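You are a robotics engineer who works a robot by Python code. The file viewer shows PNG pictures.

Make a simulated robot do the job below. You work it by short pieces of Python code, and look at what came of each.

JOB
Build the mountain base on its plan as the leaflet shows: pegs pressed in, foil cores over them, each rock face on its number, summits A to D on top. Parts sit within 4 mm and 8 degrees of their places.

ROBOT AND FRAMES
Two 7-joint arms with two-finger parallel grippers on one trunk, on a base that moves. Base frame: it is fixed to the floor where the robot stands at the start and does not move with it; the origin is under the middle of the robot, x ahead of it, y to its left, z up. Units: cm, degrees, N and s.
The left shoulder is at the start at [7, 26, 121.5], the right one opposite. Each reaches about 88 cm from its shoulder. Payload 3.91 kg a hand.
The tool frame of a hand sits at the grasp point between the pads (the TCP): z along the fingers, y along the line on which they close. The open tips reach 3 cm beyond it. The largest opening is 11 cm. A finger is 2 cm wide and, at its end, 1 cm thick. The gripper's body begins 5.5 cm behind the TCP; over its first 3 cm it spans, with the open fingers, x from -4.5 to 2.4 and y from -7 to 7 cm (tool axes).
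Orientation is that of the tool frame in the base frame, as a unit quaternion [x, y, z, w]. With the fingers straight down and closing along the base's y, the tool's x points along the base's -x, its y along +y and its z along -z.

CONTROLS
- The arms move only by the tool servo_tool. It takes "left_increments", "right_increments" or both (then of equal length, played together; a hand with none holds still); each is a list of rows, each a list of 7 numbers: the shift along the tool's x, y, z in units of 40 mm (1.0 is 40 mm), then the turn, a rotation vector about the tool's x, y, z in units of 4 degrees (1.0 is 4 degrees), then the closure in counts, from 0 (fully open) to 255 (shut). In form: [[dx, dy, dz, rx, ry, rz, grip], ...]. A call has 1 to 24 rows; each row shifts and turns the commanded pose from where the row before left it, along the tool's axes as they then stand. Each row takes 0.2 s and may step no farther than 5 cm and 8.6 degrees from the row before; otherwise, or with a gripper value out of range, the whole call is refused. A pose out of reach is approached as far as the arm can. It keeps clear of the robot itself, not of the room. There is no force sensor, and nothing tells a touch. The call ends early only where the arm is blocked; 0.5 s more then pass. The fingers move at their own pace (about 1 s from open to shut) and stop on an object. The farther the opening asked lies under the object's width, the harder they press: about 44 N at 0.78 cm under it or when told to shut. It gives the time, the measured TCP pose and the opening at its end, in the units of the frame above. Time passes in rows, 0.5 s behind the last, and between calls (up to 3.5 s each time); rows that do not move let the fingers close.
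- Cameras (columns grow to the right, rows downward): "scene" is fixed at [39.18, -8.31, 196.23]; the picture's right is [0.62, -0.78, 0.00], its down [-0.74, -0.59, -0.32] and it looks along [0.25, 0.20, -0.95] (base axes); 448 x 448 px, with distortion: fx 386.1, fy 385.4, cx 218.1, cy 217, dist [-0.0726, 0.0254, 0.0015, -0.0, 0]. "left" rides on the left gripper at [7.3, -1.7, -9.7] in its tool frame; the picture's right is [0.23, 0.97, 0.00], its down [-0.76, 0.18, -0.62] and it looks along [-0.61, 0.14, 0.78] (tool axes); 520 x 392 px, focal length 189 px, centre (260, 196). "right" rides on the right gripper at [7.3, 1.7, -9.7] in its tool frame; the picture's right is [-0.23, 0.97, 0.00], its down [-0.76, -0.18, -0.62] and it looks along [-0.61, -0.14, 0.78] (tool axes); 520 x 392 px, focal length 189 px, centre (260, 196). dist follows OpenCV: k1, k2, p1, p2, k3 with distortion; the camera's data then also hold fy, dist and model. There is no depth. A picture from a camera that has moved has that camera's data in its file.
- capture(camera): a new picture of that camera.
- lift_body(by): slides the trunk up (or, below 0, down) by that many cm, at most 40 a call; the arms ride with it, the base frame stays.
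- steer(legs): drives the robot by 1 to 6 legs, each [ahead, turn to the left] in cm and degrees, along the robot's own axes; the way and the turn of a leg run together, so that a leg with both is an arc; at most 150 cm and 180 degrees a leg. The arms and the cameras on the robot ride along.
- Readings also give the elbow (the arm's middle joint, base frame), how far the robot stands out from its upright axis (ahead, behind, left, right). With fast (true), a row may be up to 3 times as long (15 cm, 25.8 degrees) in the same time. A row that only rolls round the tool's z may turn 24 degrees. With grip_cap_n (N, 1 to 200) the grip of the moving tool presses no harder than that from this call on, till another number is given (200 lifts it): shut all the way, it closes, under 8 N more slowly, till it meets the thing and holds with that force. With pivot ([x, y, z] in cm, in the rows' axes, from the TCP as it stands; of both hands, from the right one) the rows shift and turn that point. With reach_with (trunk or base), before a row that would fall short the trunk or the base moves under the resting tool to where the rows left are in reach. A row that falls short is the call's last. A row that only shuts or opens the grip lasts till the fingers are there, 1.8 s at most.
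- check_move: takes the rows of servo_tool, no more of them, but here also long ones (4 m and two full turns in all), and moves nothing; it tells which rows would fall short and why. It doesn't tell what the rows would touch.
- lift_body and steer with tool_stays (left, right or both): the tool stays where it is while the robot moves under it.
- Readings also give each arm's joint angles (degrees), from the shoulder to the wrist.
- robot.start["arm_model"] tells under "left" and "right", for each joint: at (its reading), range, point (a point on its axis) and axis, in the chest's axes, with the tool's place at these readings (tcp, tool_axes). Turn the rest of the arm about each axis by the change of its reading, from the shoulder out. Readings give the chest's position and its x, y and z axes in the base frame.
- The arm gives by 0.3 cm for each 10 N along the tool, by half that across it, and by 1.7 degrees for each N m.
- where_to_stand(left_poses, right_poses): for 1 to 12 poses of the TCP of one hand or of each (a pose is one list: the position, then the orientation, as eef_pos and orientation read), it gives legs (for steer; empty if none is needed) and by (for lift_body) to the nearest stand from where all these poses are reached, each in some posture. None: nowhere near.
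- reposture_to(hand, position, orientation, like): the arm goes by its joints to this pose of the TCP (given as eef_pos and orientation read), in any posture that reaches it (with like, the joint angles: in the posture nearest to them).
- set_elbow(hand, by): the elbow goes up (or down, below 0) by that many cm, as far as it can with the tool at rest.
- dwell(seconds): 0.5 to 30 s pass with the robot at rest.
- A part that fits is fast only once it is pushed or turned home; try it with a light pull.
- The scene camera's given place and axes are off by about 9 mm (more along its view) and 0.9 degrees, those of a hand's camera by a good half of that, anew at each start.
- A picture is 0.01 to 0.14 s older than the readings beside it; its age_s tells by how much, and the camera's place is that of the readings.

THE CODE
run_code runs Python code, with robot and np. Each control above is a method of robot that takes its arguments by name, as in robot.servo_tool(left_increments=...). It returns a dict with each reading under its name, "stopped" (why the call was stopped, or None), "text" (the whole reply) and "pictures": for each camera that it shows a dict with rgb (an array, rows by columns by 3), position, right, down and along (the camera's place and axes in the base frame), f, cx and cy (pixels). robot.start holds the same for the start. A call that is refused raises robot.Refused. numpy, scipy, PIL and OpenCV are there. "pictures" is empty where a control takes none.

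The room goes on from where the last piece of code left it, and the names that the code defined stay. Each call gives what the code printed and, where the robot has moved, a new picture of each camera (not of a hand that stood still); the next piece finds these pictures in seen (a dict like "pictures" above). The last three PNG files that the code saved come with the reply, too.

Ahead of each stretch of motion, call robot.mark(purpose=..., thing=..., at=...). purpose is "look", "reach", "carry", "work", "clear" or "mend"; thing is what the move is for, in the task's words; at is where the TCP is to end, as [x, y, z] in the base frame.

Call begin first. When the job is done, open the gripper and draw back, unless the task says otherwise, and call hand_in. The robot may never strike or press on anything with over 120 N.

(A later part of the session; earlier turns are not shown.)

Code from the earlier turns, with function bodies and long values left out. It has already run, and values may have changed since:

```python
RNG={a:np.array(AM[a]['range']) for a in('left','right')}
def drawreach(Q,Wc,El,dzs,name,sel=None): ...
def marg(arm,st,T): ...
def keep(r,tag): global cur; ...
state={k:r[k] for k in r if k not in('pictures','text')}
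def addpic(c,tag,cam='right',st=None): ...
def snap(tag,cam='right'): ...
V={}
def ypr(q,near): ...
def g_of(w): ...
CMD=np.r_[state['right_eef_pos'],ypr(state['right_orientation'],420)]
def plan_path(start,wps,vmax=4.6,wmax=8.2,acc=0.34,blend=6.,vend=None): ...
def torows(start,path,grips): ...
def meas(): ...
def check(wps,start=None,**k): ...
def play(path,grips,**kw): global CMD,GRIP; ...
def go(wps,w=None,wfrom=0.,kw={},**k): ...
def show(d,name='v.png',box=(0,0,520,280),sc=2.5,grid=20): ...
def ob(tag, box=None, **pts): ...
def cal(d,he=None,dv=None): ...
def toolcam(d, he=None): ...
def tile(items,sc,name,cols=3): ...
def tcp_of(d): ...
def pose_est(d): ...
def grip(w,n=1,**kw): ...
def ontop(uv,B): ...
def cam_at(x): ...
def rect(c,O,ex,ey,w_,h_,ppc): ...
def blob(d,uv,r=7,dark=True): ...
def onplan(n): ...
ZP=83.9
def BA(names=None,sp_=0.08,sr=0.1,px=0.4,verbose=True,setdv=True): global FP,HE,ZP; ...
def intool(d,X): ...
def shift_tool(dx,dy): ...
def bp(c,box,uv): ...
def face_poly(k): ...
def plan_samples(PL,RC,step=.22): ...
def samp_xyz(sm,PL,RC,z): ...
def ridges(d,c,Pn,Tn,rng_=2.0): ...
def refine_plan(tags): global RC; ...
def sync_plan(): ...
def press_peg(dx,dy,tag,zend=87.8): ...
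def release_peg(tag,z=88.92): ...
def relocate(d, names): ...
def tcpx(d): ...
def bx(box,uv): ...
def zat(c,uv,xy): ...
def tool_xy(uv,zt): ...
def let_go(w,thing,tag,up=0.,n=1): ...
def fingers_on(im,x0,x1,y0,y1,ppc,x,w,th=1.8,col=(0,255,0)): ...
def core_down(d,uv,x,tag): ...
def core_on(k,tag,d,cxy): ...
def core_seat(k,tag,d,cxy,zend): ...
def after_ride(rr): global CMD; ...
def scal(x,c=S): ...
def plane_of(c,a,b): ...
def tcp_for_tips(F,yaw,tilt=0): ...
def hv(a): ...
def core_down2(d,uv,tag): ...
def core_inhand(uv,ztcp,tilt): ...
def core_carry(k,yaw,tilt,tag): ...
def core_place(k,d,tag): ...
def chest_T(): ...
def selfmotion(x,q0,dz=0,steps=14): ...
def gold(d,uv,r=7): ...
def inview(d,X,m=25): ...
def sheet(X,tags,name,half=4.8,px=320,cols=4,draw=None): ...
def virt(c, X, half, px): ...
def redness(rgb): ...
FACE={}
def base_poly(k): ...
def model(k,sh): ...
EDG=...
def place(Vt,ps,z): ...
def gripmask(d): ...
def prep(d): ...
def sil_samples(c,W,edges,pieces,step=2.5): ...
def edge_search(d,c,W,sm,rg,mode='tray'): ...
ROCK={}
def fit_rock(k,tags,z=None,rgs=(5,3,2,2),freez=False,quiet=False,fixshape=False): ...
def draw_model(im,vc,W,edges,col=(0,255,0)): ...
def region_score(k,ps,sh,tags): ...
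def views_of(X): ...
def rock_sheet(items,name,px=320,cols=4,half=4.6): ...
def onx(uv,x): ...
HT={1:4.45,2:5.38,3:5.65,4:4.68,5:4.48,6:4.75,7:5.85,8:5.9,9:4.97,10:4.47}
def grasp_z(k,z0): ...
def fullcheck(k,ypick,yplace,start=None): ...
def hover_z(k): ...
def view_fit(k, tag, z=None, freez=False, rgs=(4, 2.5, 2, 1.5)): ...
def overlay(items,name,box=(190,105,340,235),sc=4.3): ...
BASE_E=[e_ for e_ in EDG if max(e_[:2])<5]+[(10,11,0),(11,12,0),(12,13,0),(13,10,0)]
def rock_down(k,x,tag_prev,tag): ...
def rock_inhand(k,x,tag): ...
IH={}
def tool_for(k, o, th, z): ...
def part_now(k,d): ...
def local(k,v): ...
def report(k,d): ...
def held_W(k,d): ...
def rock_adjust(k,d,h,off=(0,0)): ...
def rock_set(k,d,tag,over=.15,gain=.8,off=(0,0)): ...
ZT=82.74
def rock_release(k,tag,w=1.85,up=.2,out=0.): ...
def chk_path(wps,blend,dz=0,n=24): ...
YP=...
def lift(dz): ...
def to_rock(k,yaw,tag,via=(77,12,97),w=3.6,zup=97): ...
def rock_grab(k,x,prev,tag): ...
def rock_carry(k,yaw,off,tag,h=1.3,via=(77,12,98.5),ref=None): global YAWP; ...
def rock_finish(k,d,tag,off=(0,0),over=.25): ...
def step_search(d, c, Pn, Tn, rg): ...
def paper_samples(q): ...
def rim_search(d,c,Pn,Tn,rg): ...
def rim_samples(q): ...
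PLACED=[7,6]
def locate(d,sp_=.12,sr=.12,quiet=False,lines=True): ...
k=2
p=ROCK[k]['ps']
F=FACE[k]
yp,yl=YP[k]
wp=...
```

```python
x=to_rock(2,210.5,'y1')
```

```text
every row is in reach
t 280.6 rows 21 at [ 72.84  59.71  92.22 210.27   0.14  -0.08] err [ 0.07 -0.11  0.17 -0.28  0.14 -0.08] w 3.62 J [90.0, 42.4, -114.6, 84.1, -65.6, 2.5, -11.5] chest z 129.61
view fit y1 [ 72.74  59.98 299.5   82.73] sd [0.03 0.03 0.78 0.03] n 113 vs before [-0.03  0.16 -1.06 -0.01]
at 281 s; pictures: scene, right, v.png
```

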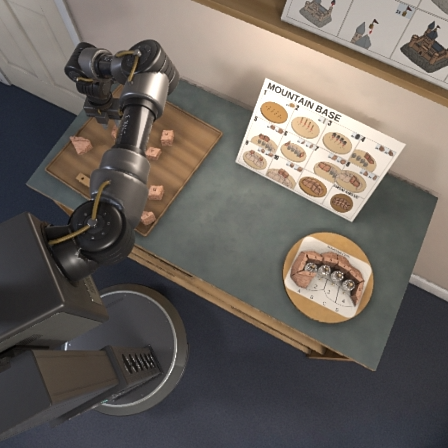

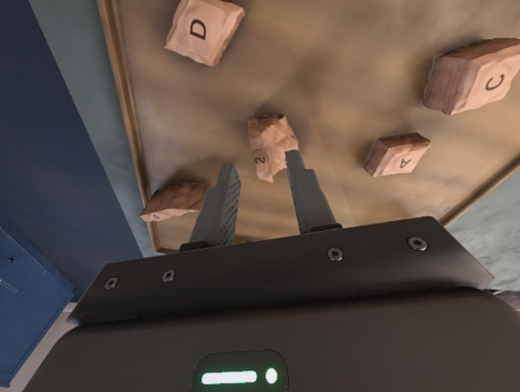

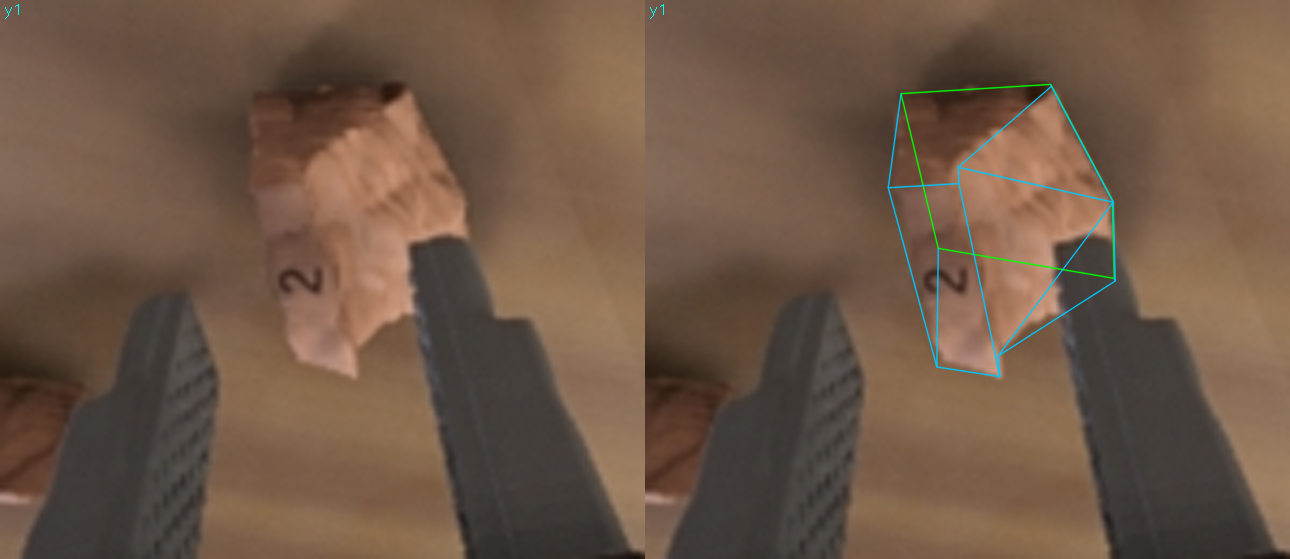

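```python
rock_grab(2,x,'y1','y2')
```

```text
move [ 0.02  0.09 -2.08 -0.88 -0.01  0.1 ]
t 281.7 rows 4 at [ 72.74  59.61  89.95 209.8    0.14  -0.08] err [-0.06 -0.3  -0.02  0.12  0.15 -0.18] w 3.62 J [87.4, 41.7, -114.7, 82.0, -63.6, 1.7, -12.1] chest z 129.61
tcp [ 72.82  59.79  89.96 209.85  -0.02  -0.08] want [ 72.74  59.98  90.16 209.5    0.     0.  ]
view fit y2a [ 72.81  59.9  299.63  82.55] sd [0.05 0.03 0.93 0.15] n 105 vs before [ 0.07 -0.08  0.13 -0.19]
pin in tool [ 0.04 -0.11  7.41] outward in tool [-0.004  1.     0.001]
t 283.8 rows 1 at [ 73.07  59.69  90.19 209.44   0.3    0.2 ] err [ 0.27 -0.22  0.22 -0.24  0.31  0.1 ] w 1.25 J [87.3, 42.0, -114.4, 81.9, -63.5, 1.8, -12.0] chest z 129.61
view fit y2b [ 72.99  59.75 298.84  82.55] sd [0.03 0.03 0.77 0.03] n 92 vs before [ 0.18 -0.15 -0.79 -0.  ]
pin in tool [-0.06  0.04  7.55] outward in tool [-0.009  1.    -0.005]
in hand [0.04 0.03 7.35] 90.15
at 284 s; pictures: scene, right, v.png
```

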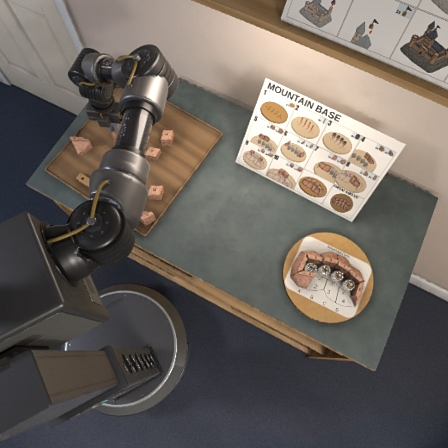

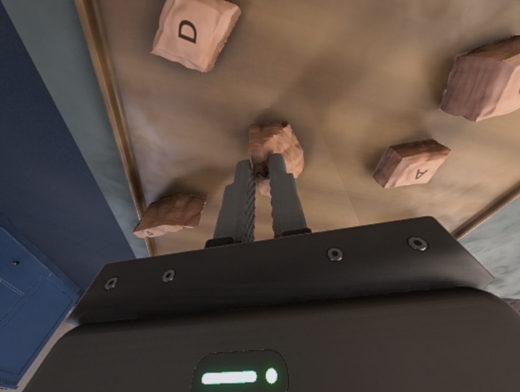

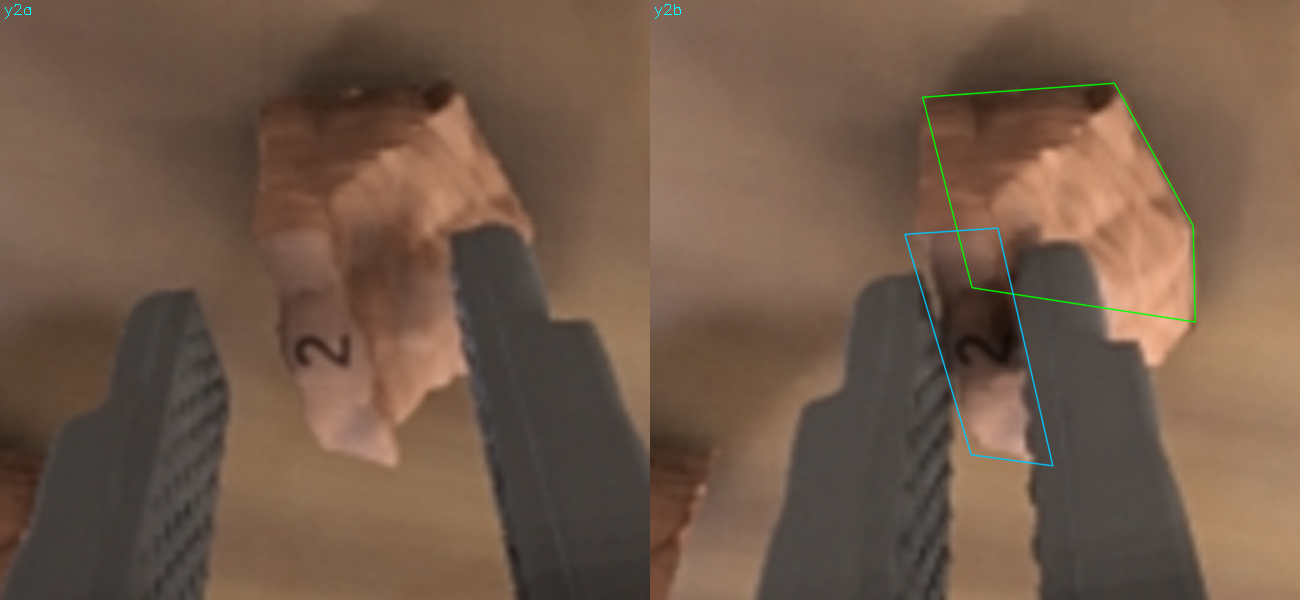

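```python
d=rock_carry(2,114.7,(.35,.5),'y3',ref='y2b',h=1.4)
```

```text
every row is in reach
t 289.2 rows 24 at [ 73.86 -20.95  92.66 114.91  -0.    -0.  ] err [-0.02 -0.12 -0.09  0.02  0.    0.  ] w 1.24 J [85.7, 143.9, -120.2, 79.3, -58.3, 9.2, -21.1] chest z 130.2
y3 n [66, 55, 72] med 0.06 tcp [ 73.54 -20.75  92.63 114.82  -0.1   -0.09] -cmd [-0.33  0.07 -0.12 -0.06 -0.1  -0.09]
rock 2 off (out,along) [0.64 0.31] above 1.28 turn -0.06 lean [0.04 0.13]
at 289 s; pictures: scene, right, v.png
```

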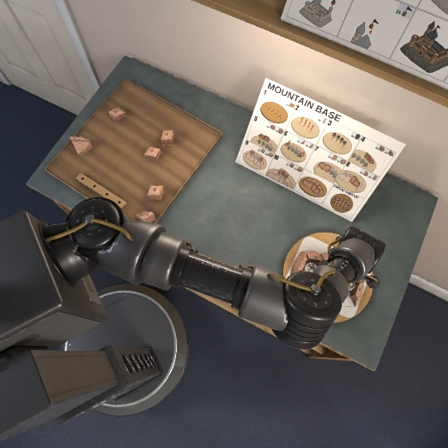

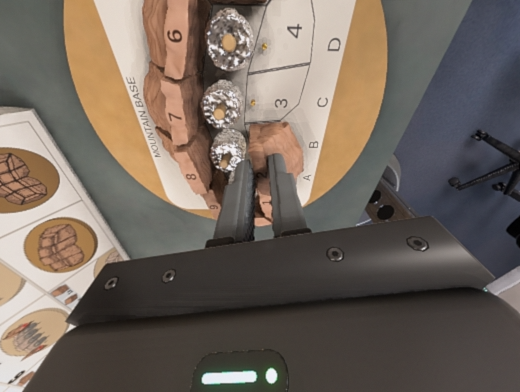

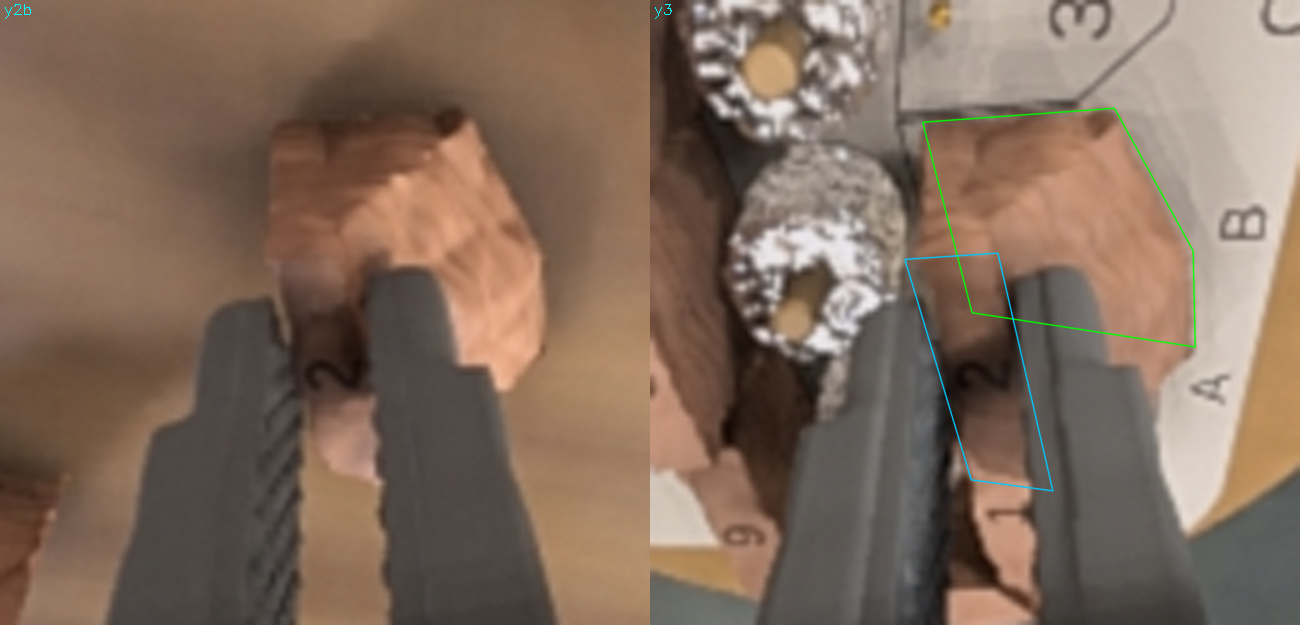

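```python
rock_finish(2,V['y3'],'y4',off=(.03,.04))
```

```text
t 289.8 rows 2 at [ 74.15 -20.37  92.27 114.91   0.1   -0.06] err [-0.17 -0.04 -0.12  0.02  0.1  -0.06] w 1.24 J [86.3, 143.1, -120.4, 79.2, -58.3, 8.8, -20.6] chest z 130.2
y4a n [63, 55, 77] med 0.05 tcp [ 74.   -20.33  92.31 114.87  -0.09  -0.13] -cmd [-0.32  0.   -0.08 -0.02 -0.09 -0.13]
rock 2 off (out,along) [0.05 0.11] above 0.96 turn -0.02 lean [0.08 0.14]
t 291.0 rows 4 at [ 74.23 -20.36  91.34 114.91  -0.03   0.16] err [-0.08 -0.13  0.16  0.02 -0.03  0.16] w 1.24 J [87.5, 142.8, -121.9, 78.1, -57.6, 8.5, -21.1] chest z 130.16
y4b n [61, 53, 67] med 0.05 tcp [ 73.98 -20.27  91.38 114.82  -0.11  -0.06] -cmd [-0.34 -0.03  0.19 -0.07 -0.11 -0.06]
rock 2 off (out,along) [0.04 0.05] above 0.03 turn -0.07 lean [0.01 0.12]
at 291 s; pictures: scene, right, v.png
```

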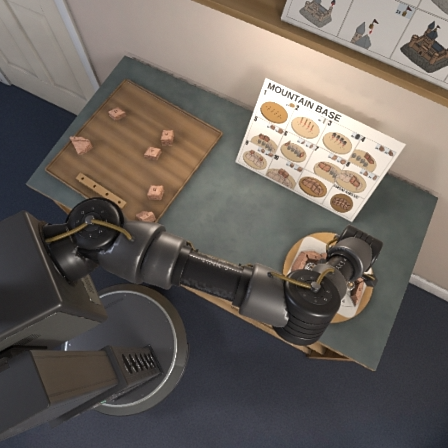

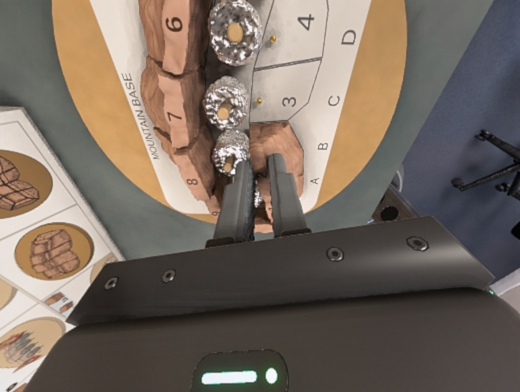

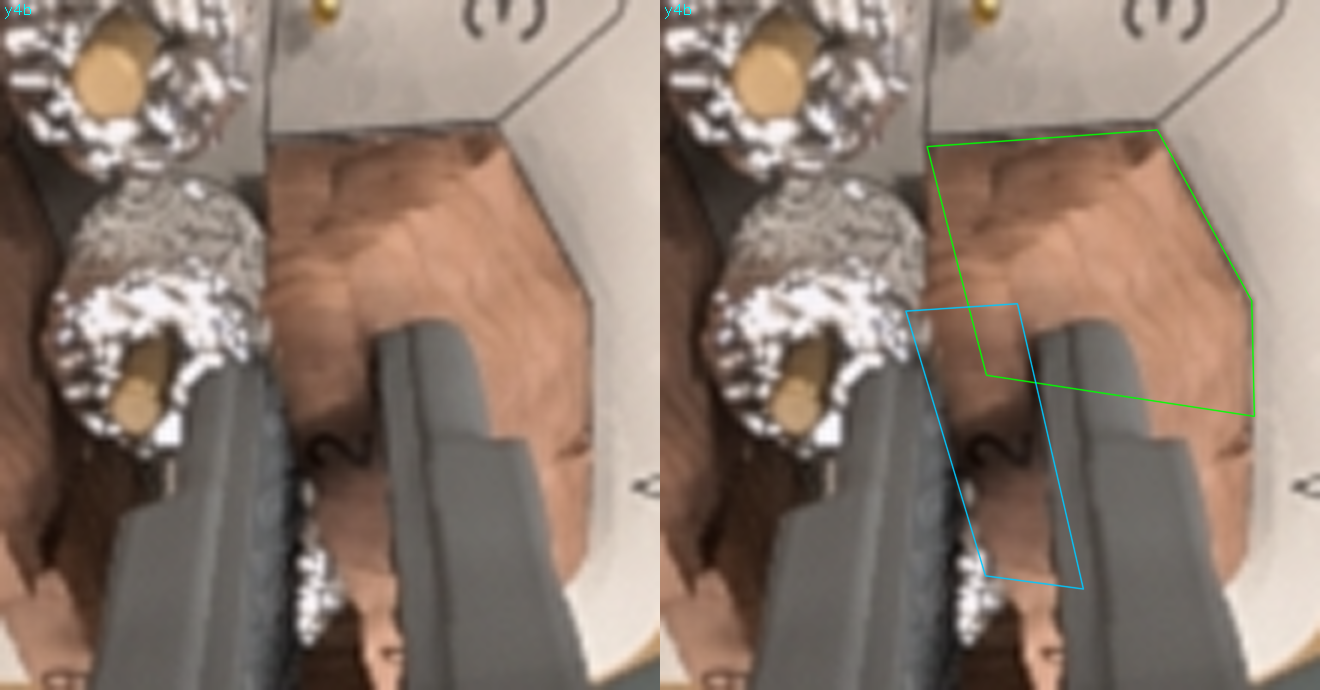

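```python
PLACED.append(2); rock_release(2,'y5',w=1.75,up=.25,out=.03)
k=3;p=ROCK[k]['ps'];F=FACE[k]
for yp,yl in((340.3,94.9),(-19.7,94.9),(160.3,274.9),(160.3,-85.1)):
  for dz in(0,4,8,11):
    wp=[[CMD[0],CMD[1],97+dz,CMD[3]],[74,10,97+dz,(CMD[3]+yp)/2],[p[0],p[1],96.5,yp],[p[0],p[1],grasp_z(k,ZT),yp],[p[0],p[1],98.5,yp],[74,10,99.5,(yp+yl)/2],[*F['o'],100.5,yl],[*F['o'],grasp_z(k,ZP)-.3,yl]]
    print(yp,yl,dz,chk_path(wp,[3,14,4,.1,2.5,14,2.5],dz)[:330])
show(V['y5'],'v.png',(190,80,380,230),5,10)
```

```text
t 292.0 rows 2 at [ 74.16 -20.42  91.34 114.91   0.16   0.03] err [-0.13 -0.17 -0.09  0.02  0.16  0.03] w 1.74 J [87.5, 142.7, -121.8, 78.2, -57.6, 8.5, -20.9] chest z 130.29
y5 n [58, 51, 64] med 0.05 tcp [ 74.11 -20.2   91.33 114.78   0.    -0.1 ] -cmd [-0.18  0.05 -0.1  -0.11  0.   -0.1 ]
340.3 94.9 0 right hand would fall short: row 9, 10, 11, 12, 13, 14, 15, 16 (row 9: joint 4 at its end (1 is at the shoulder); short by 2.1 cm and 8.0 degrees; another posture of the arm reaches the last pose; with reach_with the robot looks for a place from which the rows are in reach)
340.3 94.9 4 right hand would fall short: row 9, 10, 11, 12, 13, 14, 15 (row 9: joint 4 at its end (1 is at the shoulder); short by 1.7 cm and 7.0 degrees; another posture of the arm reaches the last pose; with reach_with the robot looks for a place from which the rows are in reach)
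340.3 94.9 8 right hand would fall short: row 12, 13, 14 (row 12: joint 3, 4 at its end (1 is at the shoulder); short by 0.5 cm and 1.0 degrees; another posture of the arm reaches the last pose; with reach_with the robot looks for a place from which the rows are in reach)
340.3 94.9 11 every row is in reach
-19.7 94.9 0 right hand would fall short: row 9, 10, 11, 12, 13, 14, 15, 16 (row 9: joint 4 at its end (1 is at the shoulder); short by 0.8 cm and 2.0 degrees; another posture of the arm reaches the last pose; with reach_with the robot looks for a place from which the rows are in reach)
-19.7 94.9 4 right hand would fall short: row 10, 11, 12, 13, 14, 15 (row 10: joint 4, 7 at its end (1 is at the shoulder); short by 6.3 cm and 15.0 degrees; another posture of the arm reaches the last pose; with reach_with the robot looks for a place from which the rows are in reach)
-19.7 94.9 8 right hand would fall short: row 10, 11, 12, 13, 14, 15 (row 10: joint 4, 7 at its end (1 is at the shoulder); short by 5.9 cm and 14.0 degrees; another posture of the arm reaches the last pose; with reach_with the robot looks for a place from which the rows are in reach)
-19.7 94.9 11 right hand would fall short: row 10, 11, 12, 13, 14, 15 (row 10: joint 7 at its end (1 is at the shoulder); short by 5.7 cm and 13.0 degrees; another posture of the arm reaches the last pose; with reach_with the robot looks for a place from which the rows are in reach)
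160.3 274.9 0 right hand would fall short: row 9, 10, 11, 12, 13, 14, 15 (row 9: joint 4 at its end (1 is at the shoulder); short by 8.7 cm and 7.0 degrees; another posture of the arm reaches the last pose; with reach_with the robot looks for a place from which the rows are in reach)
160.3 274.9 4 right hand would fall short: row 9, 10, 11, 12, 13, 14 (row 9: joint 4 at its end (1 is at the shoulder); short by 7.4 cm and 6.0 degrees; another posture of the arm reaches the last pose; with reach_with the robot looks for a place from which the rows are in reach)
160.3 274.9 8 right hand would fall short: row 13, 23, 24 (row 13: joint 3, 4 at its end (1 is at the shoulder); short by 2.4 cm and 4.0 degrees; another posture of the arm reaches the last pose; with reach_with the robot looks for a place from which the rows are in reach)
160.3 274.9 11 every row is in reach
160.3 -85.1 0 right hand would fall short: row 6, 7, 8, 9, 10, 11, 12, 13 (row 6: joint 4 at its end (1 is at the shoulder); short by 5.4 cm and 5.0 degrees; another posture of the arm reaches the last pose; with reach_with the robot looks for a place from which the rows are in reach)
160.3 -85.1 4 right hand would fall short: row 6, 7, 8, 9, 10, 11, 12 (row 6: joint 4 at its end (1 is at the shoulder); short by 4.0 cm and 3.0 degrees; another posture of the arm reaches the last pose; with reach_with the robot looks for a place from which the rows are in reach)
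160.3 -85.1 8 right hand would fall short: row 9, 10 (row 9: joint 3, 4 at its end (1 is at the shoulder); short by 1.5 cm and 1.0 degrees; another posture of the arm reaches the last pose; with reach_with the robot looks for a place from which the rows are in reach)
160.3 -85.1 11 every row is in reach
at 292 s; pictures: scene, right, v.png
```

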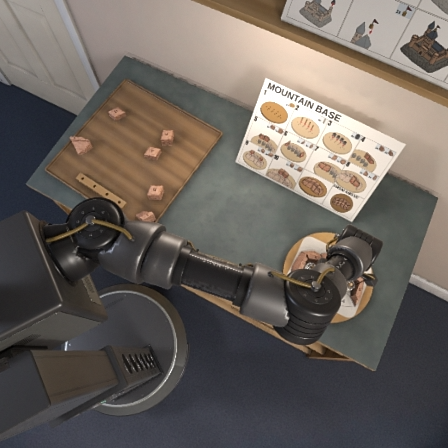

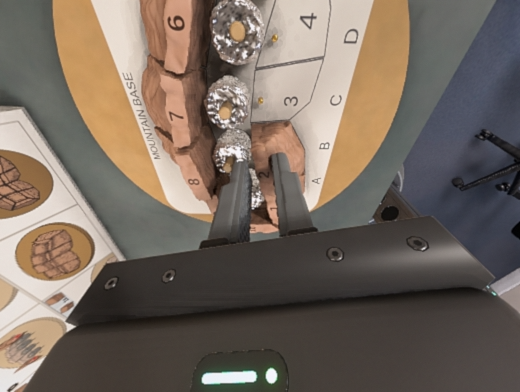

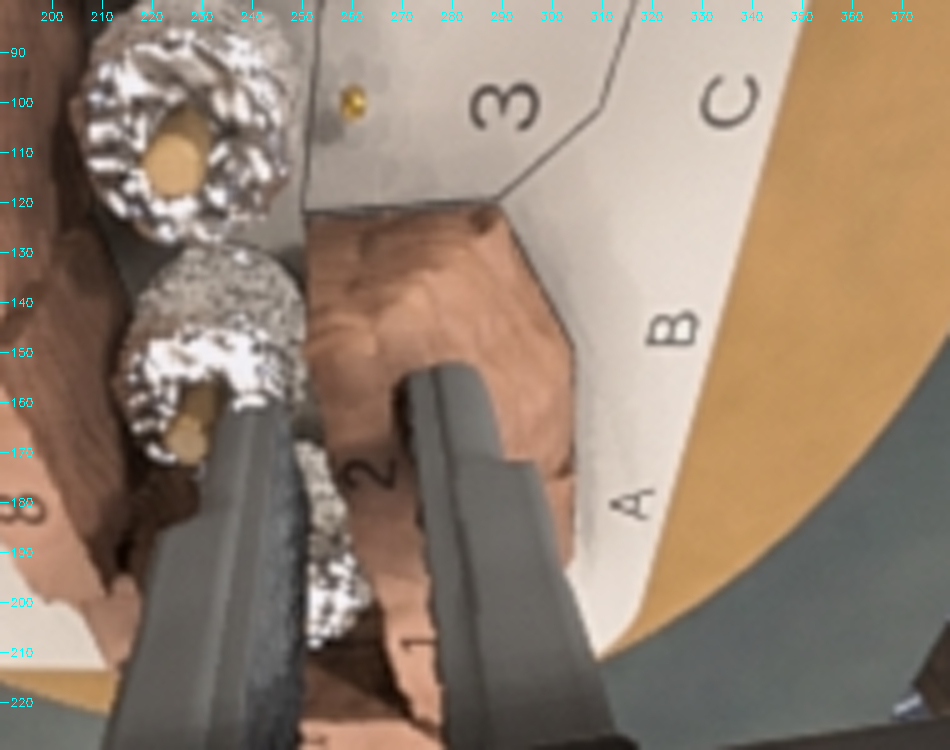

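```python
print(RNG['right'])
k=3;p=ROCK[k]['ps']
for z in (grasp_z(3,ZT),98.5):
    print('z',z);selfmotion([p[0],p[1],z,340.3,0,0],[70,70,-110,130,-60,-20,-110],dz=11.5,steps=6)
print('plan');selfmotion([*FACE[3]['o'],grasp_z(3,ZP),94.9,0,0],state['right_joint angles'],dz=11.5,steps=4)
print(state['chest position'],HT)
```

```text
[[ -66.  170.]
 [ -23.  147.]
 [-147.  147.]
 [   2.  144.]
 [ -84.   84.]
 [-115.  115.]
 [-172.  172.]]
z 90.44000000000001
[  80.   38. -165.  126.  -12.  -43. -125.] elbow [ 75.2  38.2 133.8] margin -18.0
[  78.   44. -158.  126.  -19.  -43. -127.] elbow [ 76.5  35.2 133.1] margin -11.0
[  75.   48. -150.  126.  -26.  -44. -128.] elbow [ 77.4  32.3 132.3] margin -3.0
[  71.   52. -142.  126.  -32.  -44. -129.] elbow [ 77.9  29.7 131.4] margin 5.0
[  66.   56. -133.  126.  -38.  -44. -130.] elbow [ 78.2  27.3 130.3] margin 14.0
[  60.   58. -124.  126.  -43.  -45. -131.] elbow [ 78.2  25.1 129.3] margin 18.0
[  54.   60. -115.  126.  -47.  -45. -132.] elbow [ 78.   23.3 128.2] margin 18.0
[  48.   61. -106.  126.  -52.  -45. -132.] elbow [ 77.7  21.6 127.2] margin 18.0
[  42.   62.  -97.  126.  -56.  -46. -133.] elbow [ 77.2  20.1 126.2] margin 18.0
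[  35.   62.  -88.  125.  -60.  -46. -134.] elbow [ 76.7  18.6 125.1] margin 19.0
[  29.   62.  -79.  125.  -64.  -46. -134.] elbow [ 76.   17.3 124. ] margin 19.0
[  22.   61.  -70.  125.  -69.  -47. -135.] elbow [ 75.2  16.  122.8] margin 15.0
[  16.   60.  -60.  125.  -73.  -47. -135.] elbow [ 74.3  14.8 121.6] margin 11.0
z 98.5
[  92.   44. -163.  140.  -27.  -45. -118.] elbow [ 77.4  35.6 140. ] margin -16.0
[  90.   49. -156.  140.  -35.  -44. -117.] elbow [ 78.3  33.2 138.9] margin -9.0
[  86.   53. -148.  140.  -42.  -44. -115.] elbow [ 78.9  31.  137.7] margin -1.0
[  82.   56. -140.  140.  -49.  -43. -114.] elbow [ 79.2  29.  136.3] margin 4.0
[  77.   58. -132.  140.  -55.  -43. -113.] elbow [ 79.4  27.2 135. ] margin 4.0
[  72.   60. -123.  140.  -61.  -42. -112.] elbow [ 79.3  25.6 133.6] margin 4.0
[  66.   62. -114.  141.  -66.  -42. -112.] elbow [ 79.2  24.2 132.3] margin 3.0
[  59.   63. -105.  141.  -71.  -41. -111.] elbow [ 78.9  23.  130.9] margin 3.0
[  53.   63.  -97.  141.  -76.  -41. -110.] elbow [ 78.6  21.8 129.6] margin 3.0
[  47.   63.  -88.  141.  -81.  -40. -110.] elbow [ 78.1  20.8 128.3] margin 3.0
[  40.   63.  -79.  141.  -85.  -40. -109.] elbow [ 77.6  19.8 126.9] margin -1.0
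[  34.   62.  -70.  142.  -90.  -39. -109.] elbow [ 76.9  18.9 125.5] margin -6.0
[  28.   61.  -61.  142.  -95.  -38. -109.] elbow [ 76.1  18.  124. ] margin -11.0
plan
[  99.  129. -161.   56.  -29.   24.    7.] elbow [ 61.1 -12.1 135. ] margin -14.0
[ 102.  132. -156.   54.  -36.   22.    1.] elbow [ 60.2 -12.4 134.2] margin -9.0
[ 104.  134. -150.   52.  -43.   19.   -6.] elbow [ 59.4 -12.5 133.1] margin -3.0
[ 107.  135. -144.   50.  -49.   16.  -12.] elbow [ 58.8 -12.6 132. ] margin 3.0
[ 109.  137. -138.   47.  -55.   11.  -19.] elbow [ 58.2 -12.5 130.9] margin 9.0
[ 112.  138. -132.   44.  -60.    6.  -25.] elbow [ 57.8 -12.2 129.7] margin 9.0
[ 115.  139. -125.   41.  -64.    1.  -30.] elbow [ 57.5 -11.9 128.6] margin 8.0
[ 118.  140. -119.   39.  -67.   -6.  -36.] elbow [ 57.3 -11.6 127.6] margin 7.0
[ 121.  141. -112.   36.  -70.  -12.  -41.] elbow [ 57.1 -11.3 126.7] margin 6.0
[15.95, 24.32, 130.29] {1: 4.45, 2: 5.38, 3: 5.65, 4: 4.68, 5: 4.48, 6: 4.75, 7: 5.38, 8: 6.0, 9: 4.88, 10: 4.47}
at 292 s; pictures: none, as the robot has not moved
```

```python
robot.mark(purpose='clear',thing='rock face 2',at=[float(CMD[0]),float(CMD[1]),float(CMD[2]+11.5)])
lift(11.5)
k=3;p=ROCK[k]['ps'];yp=p[2]+270
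wp=[[73,8,99,CMD[3]+.5*(yp-CMD[3])],[p[0]+.5,p[1]-.8,95.3,yp],[p[0],p[1],hover_z(k),yp]]
print(check(wp+[[p[0],p[1],grasp_z(k,ZT)-.2,yp]],blend=[14,3,.1]))
print(plan_path(CMD,wp,blend=[14,3]).round(1))
d=snap('y6');locate(d)
```

```text
None [16.08, 24.35, 141.55] [87.6, 142.8, -121.5, 78.0, -57.9, 8.5, -21.1] [-0.13 -0.17 -0.2   0.02  0.16  0.03]
every row is in reach
[[ 74.3 -19.6 102.8 117.6   0.    0. ]
 [ 74.2 -18.2 102.6 123.    0.    0. ]
 [ 74.1 -16.2 102.4 131.    0.    0. ]
 [ 74.  -14.2 102.1 139.    0.    0. ]
 [ 73.9 -12.2 101.8 147.    0.    0. ]
 [ 73.8 -10.2 101.5 155.    0.    0. ]
 [ 73.7  -8.2 101.3 163.    0.    0. ]
 [ 73.6  -6.2 101.  171.    0.    0. ]
 [ 73.6  -4.2 100.7 179.    0.    0. ]
 [ 73.5  -2.2 100.4 187.    0.    0. ]
 [ 73.4  -0.2 100.1 195.    0.    0. ]
 [ 73.3   1.8  99.9 203.    0.    0. ]
 [ 73.1   3.8  99.6 210.9   0.    0. ]
 [ 72.8   5.7  99.3 218.9   0.    0. ]
 [ 72.3   7.5  99.  226.9   0.    0. ]
 [ 71.6   9.3  98.8 234.9   0.    0. ]
 [ 70.8  11.   98.5 242.9   0.    0. ]
 [ 69.8  12.7  98.2 250.9   0.    0. ]
 [ 68.7  14.3  98.  258.9   0.    0. ]
 [ 67.7  15.9  97.7 266.9   0.    0. ]
 [ 66.6  17.5  97.4 274.9   0.    0. ]
 [ 65.5  19.1  97.2 282.9   0.    0. ]
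 [ 64.4  20.7  96.9 290.9   0.    0. ]
 [ 63.3  22.3  96.7 298.9   0.    0. ]
 [ 62.2  23.9  96.4 306.9   0.    0. ]
 [ 61.2  25.5  96.1 314.8   0.    0. ]
 [ 60.1  27.1  95.9 322.8   0.    0. ]
 [ 59.   28.7  95.6 330.8   0.    0. ]
 [ 58.   30.2  95.1 337.9   0.    0. ]
 [ 57.3  31.2  93.2 340.3   0.    0. ]
 [ 57.2  31.4  92.3 340.3   0.    0. ]]
y6 n [69, 59, 67] med 0.06 tcp [ 74.16 -20.28 102.65 114.72   0.08  -0.1 ] -cmd [-0.13 -0.03 -0.28 -0.17  0.08 -0.1 ]
at 294 s; pictures: scene, right, left
```

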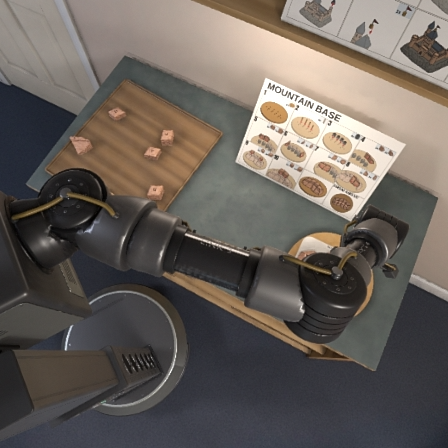

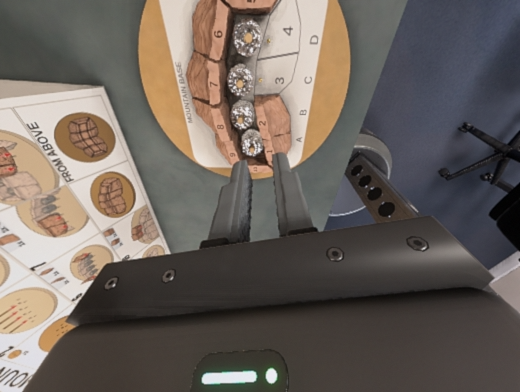

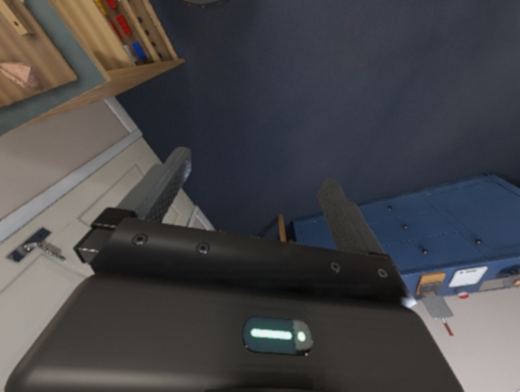

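```python
robot.mark(purpose='reach',thing='rock face 3',at=[float(p[0]),float(p[1]),grasp_z(3,ZT)])
go(wp,w=3.6,wfrom=.3,blend=[14,3])
d=snap('z1');x=view_fit(3,'z1')
overlay([('z1',None,None),('z1',place(model(3,ROCK[3]['sh']),x[:3],x[3]),EDG)],'v.png',(190,95,340,225))
```

```text
t 301.1 rows 31 at [ 57.42  31.3   92.29 339.96  -0.07   0.25] err [ 0.22 -0.09 -0.03 -0.35 -0.07  0.25] w 3.65 J [61.1, 60.0, -120.7, 129.3, -48.8, -44.1, -127.0] chest z 141.55
view fit z1 [57.24 31.47 71.03 82.74] sd [0.03 0.03 0.65 0.03] n 157 vs before [ 0.04  0.08  0.71 -0.  ]
at 301 s; pictures: scene, right, v.png
```

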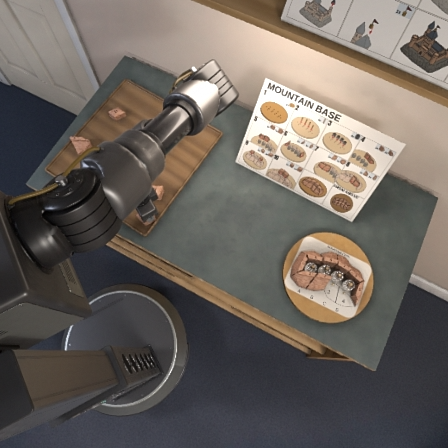

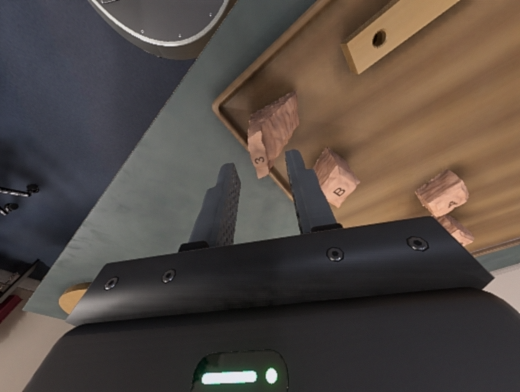

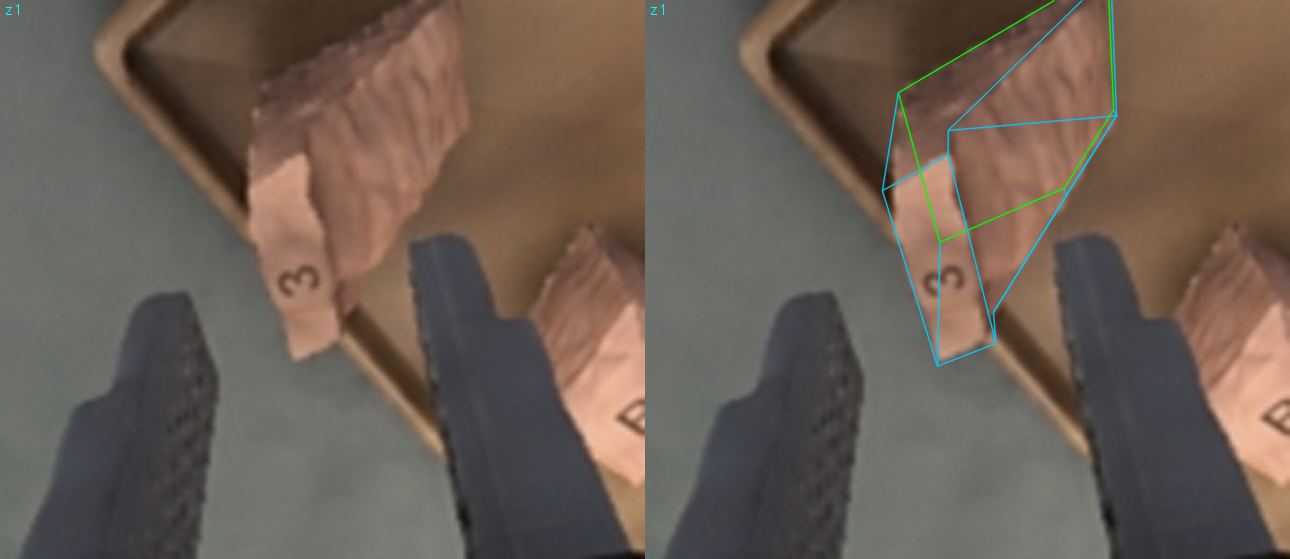

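```python
rock_grab(3,x,'z1','z2')
```

```text
move [-0.18 -0.06 -1.96  1.19  0.06 -0.12]
t 302.2 rows 4 at [ 57.1   31.12  90.44 341.11   0.21  -0.15] err [ 0.08 -0.21  0.08 -0.39  0.15 -0.03] w 3.65 J [58.4, 58.4, -121.8, 125.8, -43.7, -45.3, -132.0] chest z 141.83
tcp [ 57.11  31.39  90.39 341.12   0.25  -0.21] want [ 57.24  31.47  90.44 341.03   0.     0.  ]
view fit z2a [57.22 31.42 70.96 82.62] sd [0.05 0.03 0.63 0.12] n 137 vs before [-0.02 -0.05 -0.06 -0.12]
pin in tool [-0.06  0.04  7.77] outward in tool [-0.003  1.     0.004]
t 304.5 rows 1 at [ 57.13  31.09  90.46 341.24   0.23  -0.04] err [ 0.11 -0.24  0.1  -0.26  0.17  0.08] w 1.25 J [58.4, 58.5, -121.7, 125.8, -43.8, -45.1, -132.0] chest z 141.83
view fit z2b [57.19 31.38 71.95 82.61] sd [0.04 0.04 0.76 0.03] n 101 vs before [-0.03 -0.03  0.99 -0.01]
pin in tool [-0.02  0.02  7.8 ] outward in tool [0.014 1.    0.002]
in hand [-0.01  0.01  7.7 ] 89.76
at 305 s; pictures: scene, right, v.png
```

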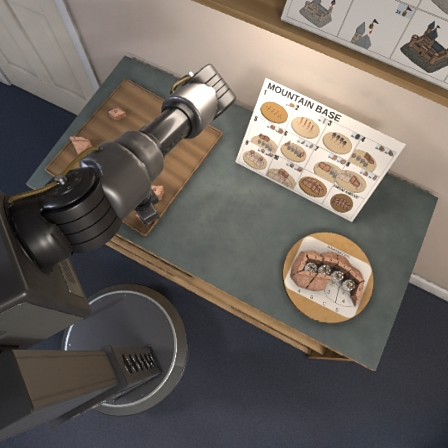

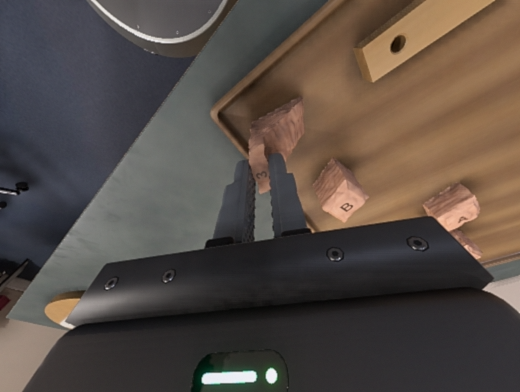

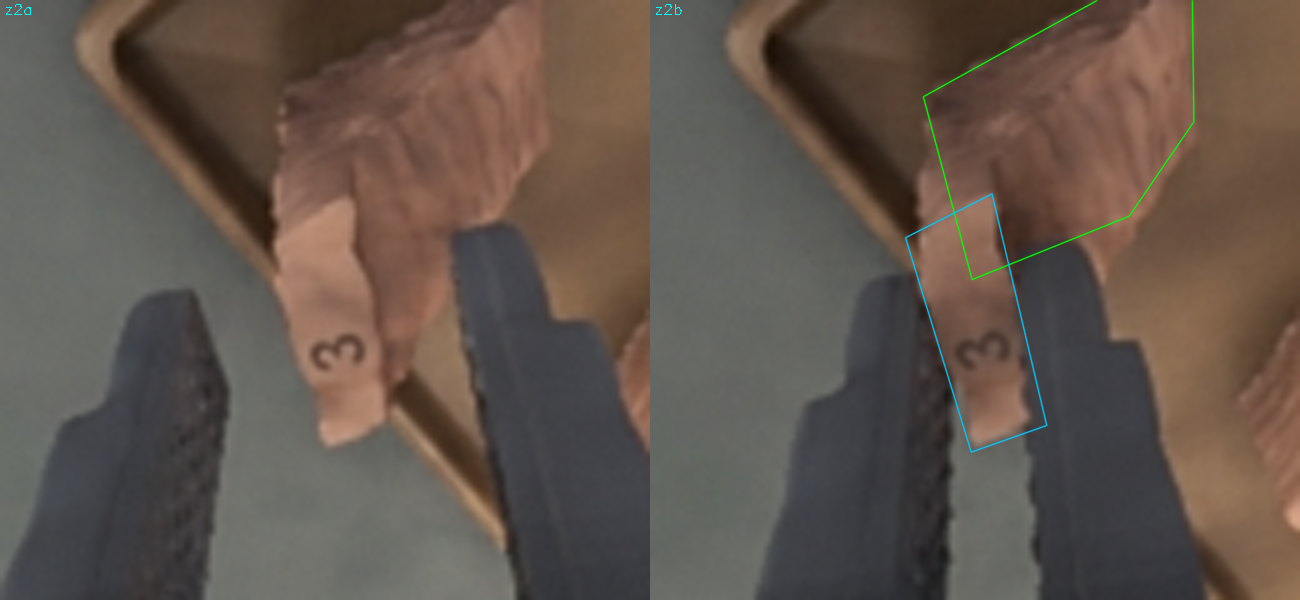

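```python
k=3;YAWP=94.9;F=FACE[k];off=(.25,.6);h=1.35
o=F['o']+off[0]*hv(F['th'])[:2]+off[1]*hv(F['th']+90)[:2];t=tool_for(k,o,F['th'],ZP+h);pz=IH[k][0][2]
wp=[[CMD[0],CMD[1],95.3,CMD[3],CMD[4],CMD[5]],[73,8,100,CMD[3]+.45*(t[3]-CMD[3])],[t[0],t[1],92.8+pz,*t[3:]],t]
c=check(wp+[t-[0,0,h+.3,0,0,0]],blend=[2.5,14,2.5,.1]);print(t,c);assert 'every' in c
robot.mark(purpose='carry',thing='rock face 3',at=[float(v) for v in tool_for(k,F['o'],F['th'],ZP)[:3]])
go(wp,blend=[2.5,14,2.5])
d=snap('z3');locate(d);report(k,d)
overlay([('z2b',None,None),('z3',held_W(k,d),BASE_E)],'v.png',(195,90,325,215),5)
```

```text
[ 74.76086635 -24.52004916  93.05127012  94.68402932  -0.          -0.        ] every row is in reach
t 312.3 rows 35 at [ 74.57 -24.63  93.07  94.37  -0.15  -0.33] err [-0.19 -0.11  0.02 -0.31 -0.15 -0.33] w 1.24 J [103.7, 134.8, -145.9, 51.2, -46.3, 18.2, -9.0] chest z 142.23
z3 n [90, 70, 36] med 0.07 tcp [ 74.44 -24.54  93.11  94.26  -0.13  -0.39] -cmd [-0.32 -0.02  0.06 -0.42 -0.13 -0.39]
rock 3 off (out,along) [0.63 0.61] above 1.41 turn -0.42 lean [0.38 0.16]
at 312 s; pictures: scene, right, v.png
```

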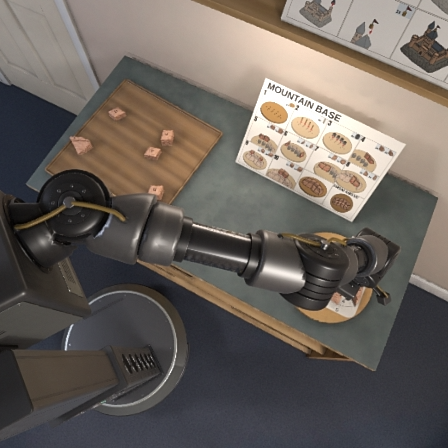

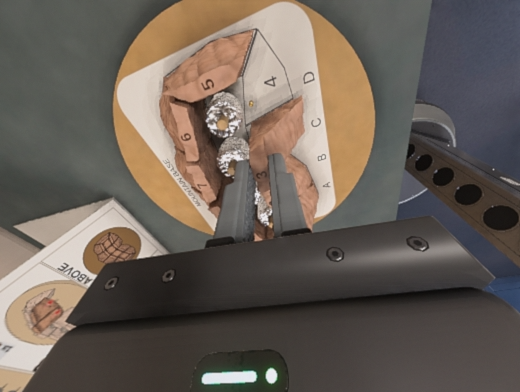

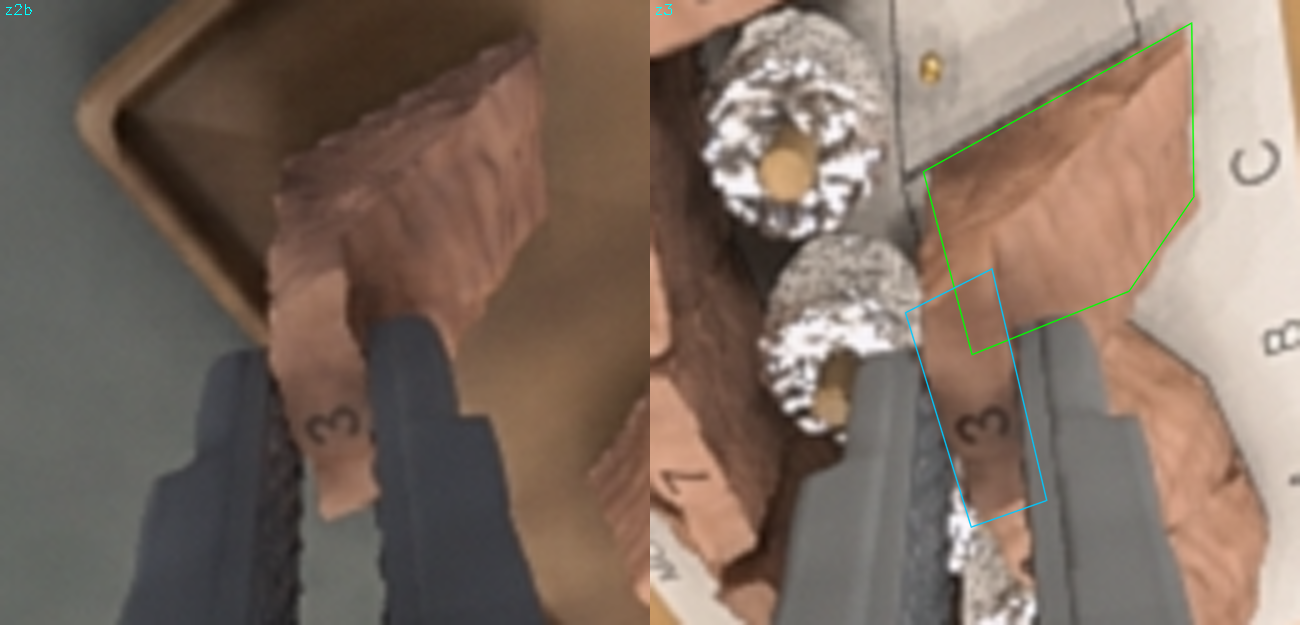

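```python
x=rock_adjust(3,V['z3'],.92,(.03,.04));print(x, check([x,x-[0,0,1.3,0,0,0]],blend=[.05]))
```

```text
[ 75.30629621 -23.90524223  92.55737625  95.1036392    0.           0.        ] every row is in reach
at 312 s; pictures: scene
```

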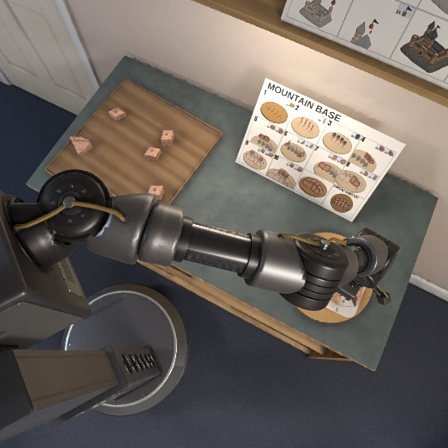

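```python
play(np.array([(CMD+x)/2,x]),[255]*2)
d=snap('z4a');locate(d);o,th=report(3,d)
overlay([('z4a',None,None),('z4a',held_W(3,d),BASE_E)],'v.png',(195,90,325,215),5)
```

```text
t 313.2 rows 2 at [ 75.13 -24.06  92.53  94.94  -0.07  -0.25] err [-0.18 -0.15 -0.03 -0.16 -0.07 -0.25] w 1.24 J [105.9, 134.8, -144.7, 49.8, -48.4, 16.6, -11.4] chest z 142.25
z4a n [85, 66, 45] med 0.07 tcp [ 74.93 -23.97  92.51  94.83  -0.19  -0.35] -cmd [-0.37 -0.06 -0.05 -0.27 -0.19 -0.35]
rock 3 off (out,along) [0.08 0.09] above 0.81 turn 0.14 lean [0.33 0.22]
at 313 s; pictures: scene, right, v.png
```

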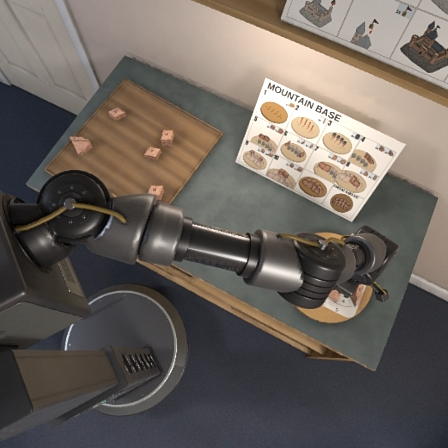

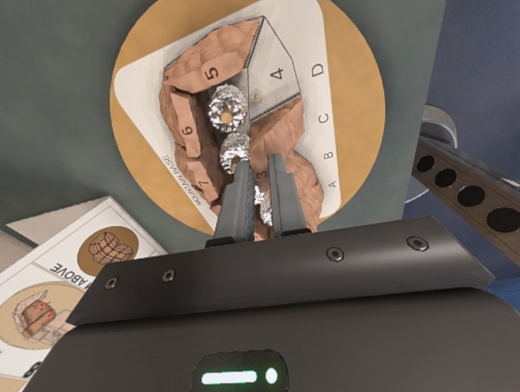

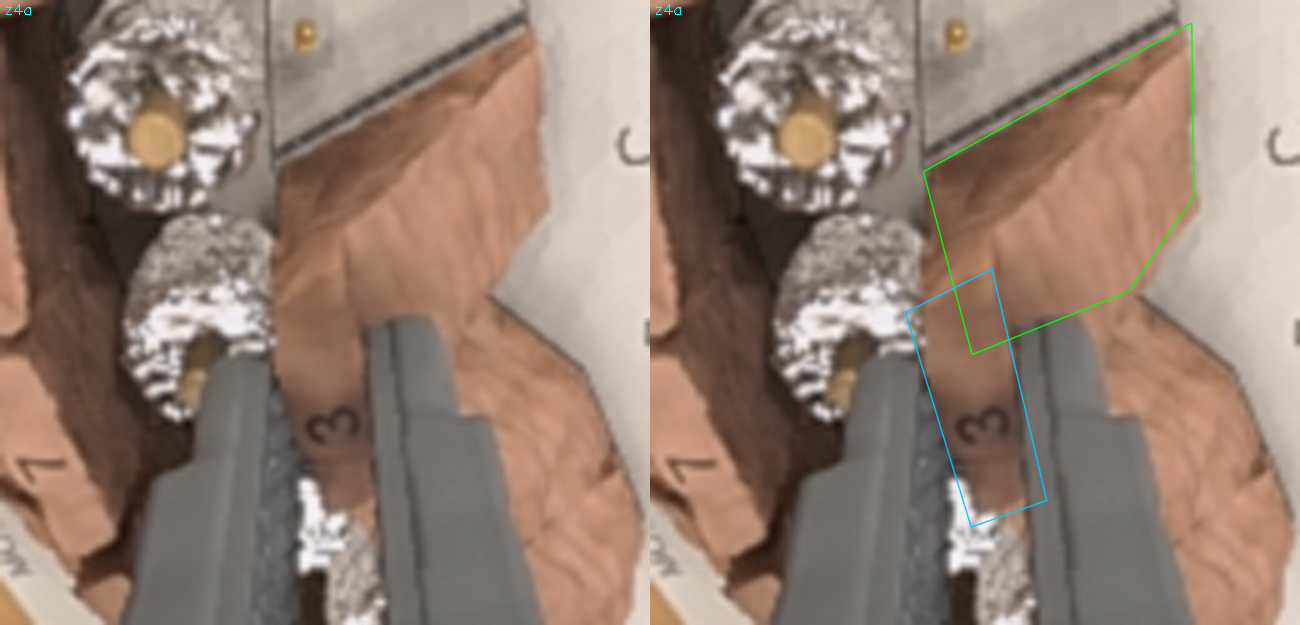

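```python
d=rock_set(3,V['z4a'],'z4b',over=.25,off=(.02,.02))
overlay([('z4b',None,None),('z4b',held_W(3,d),BASE_E)],'v.png',(195,85,325,210),5)
```

```text
t 314.1 rows 4 at [ 75.2  -24.11  91.65  94.78   0.1   -0.56] err [-0.15 -0.26  0.15 -0.32  0.1  -0.56] w 1.24 J [110.9, 135.3, -141.7, 43.9, -53.6, 13.8, -18.3] chest z 142.37
z4b n [85, 66, 30] med 0.07 tcp [ 75.06 -23.88  91.67  94.78  -0.13  -0.59] -cmd [-0.29 -0.03  0.17 -0.33 -0.13 -0.59]
rock 3 off (out,along) [-0.02  0.01] above -0.03 turn 0.09 lean [0.58 0.17]
at 314 s; pictures: scene, right, v.png
```

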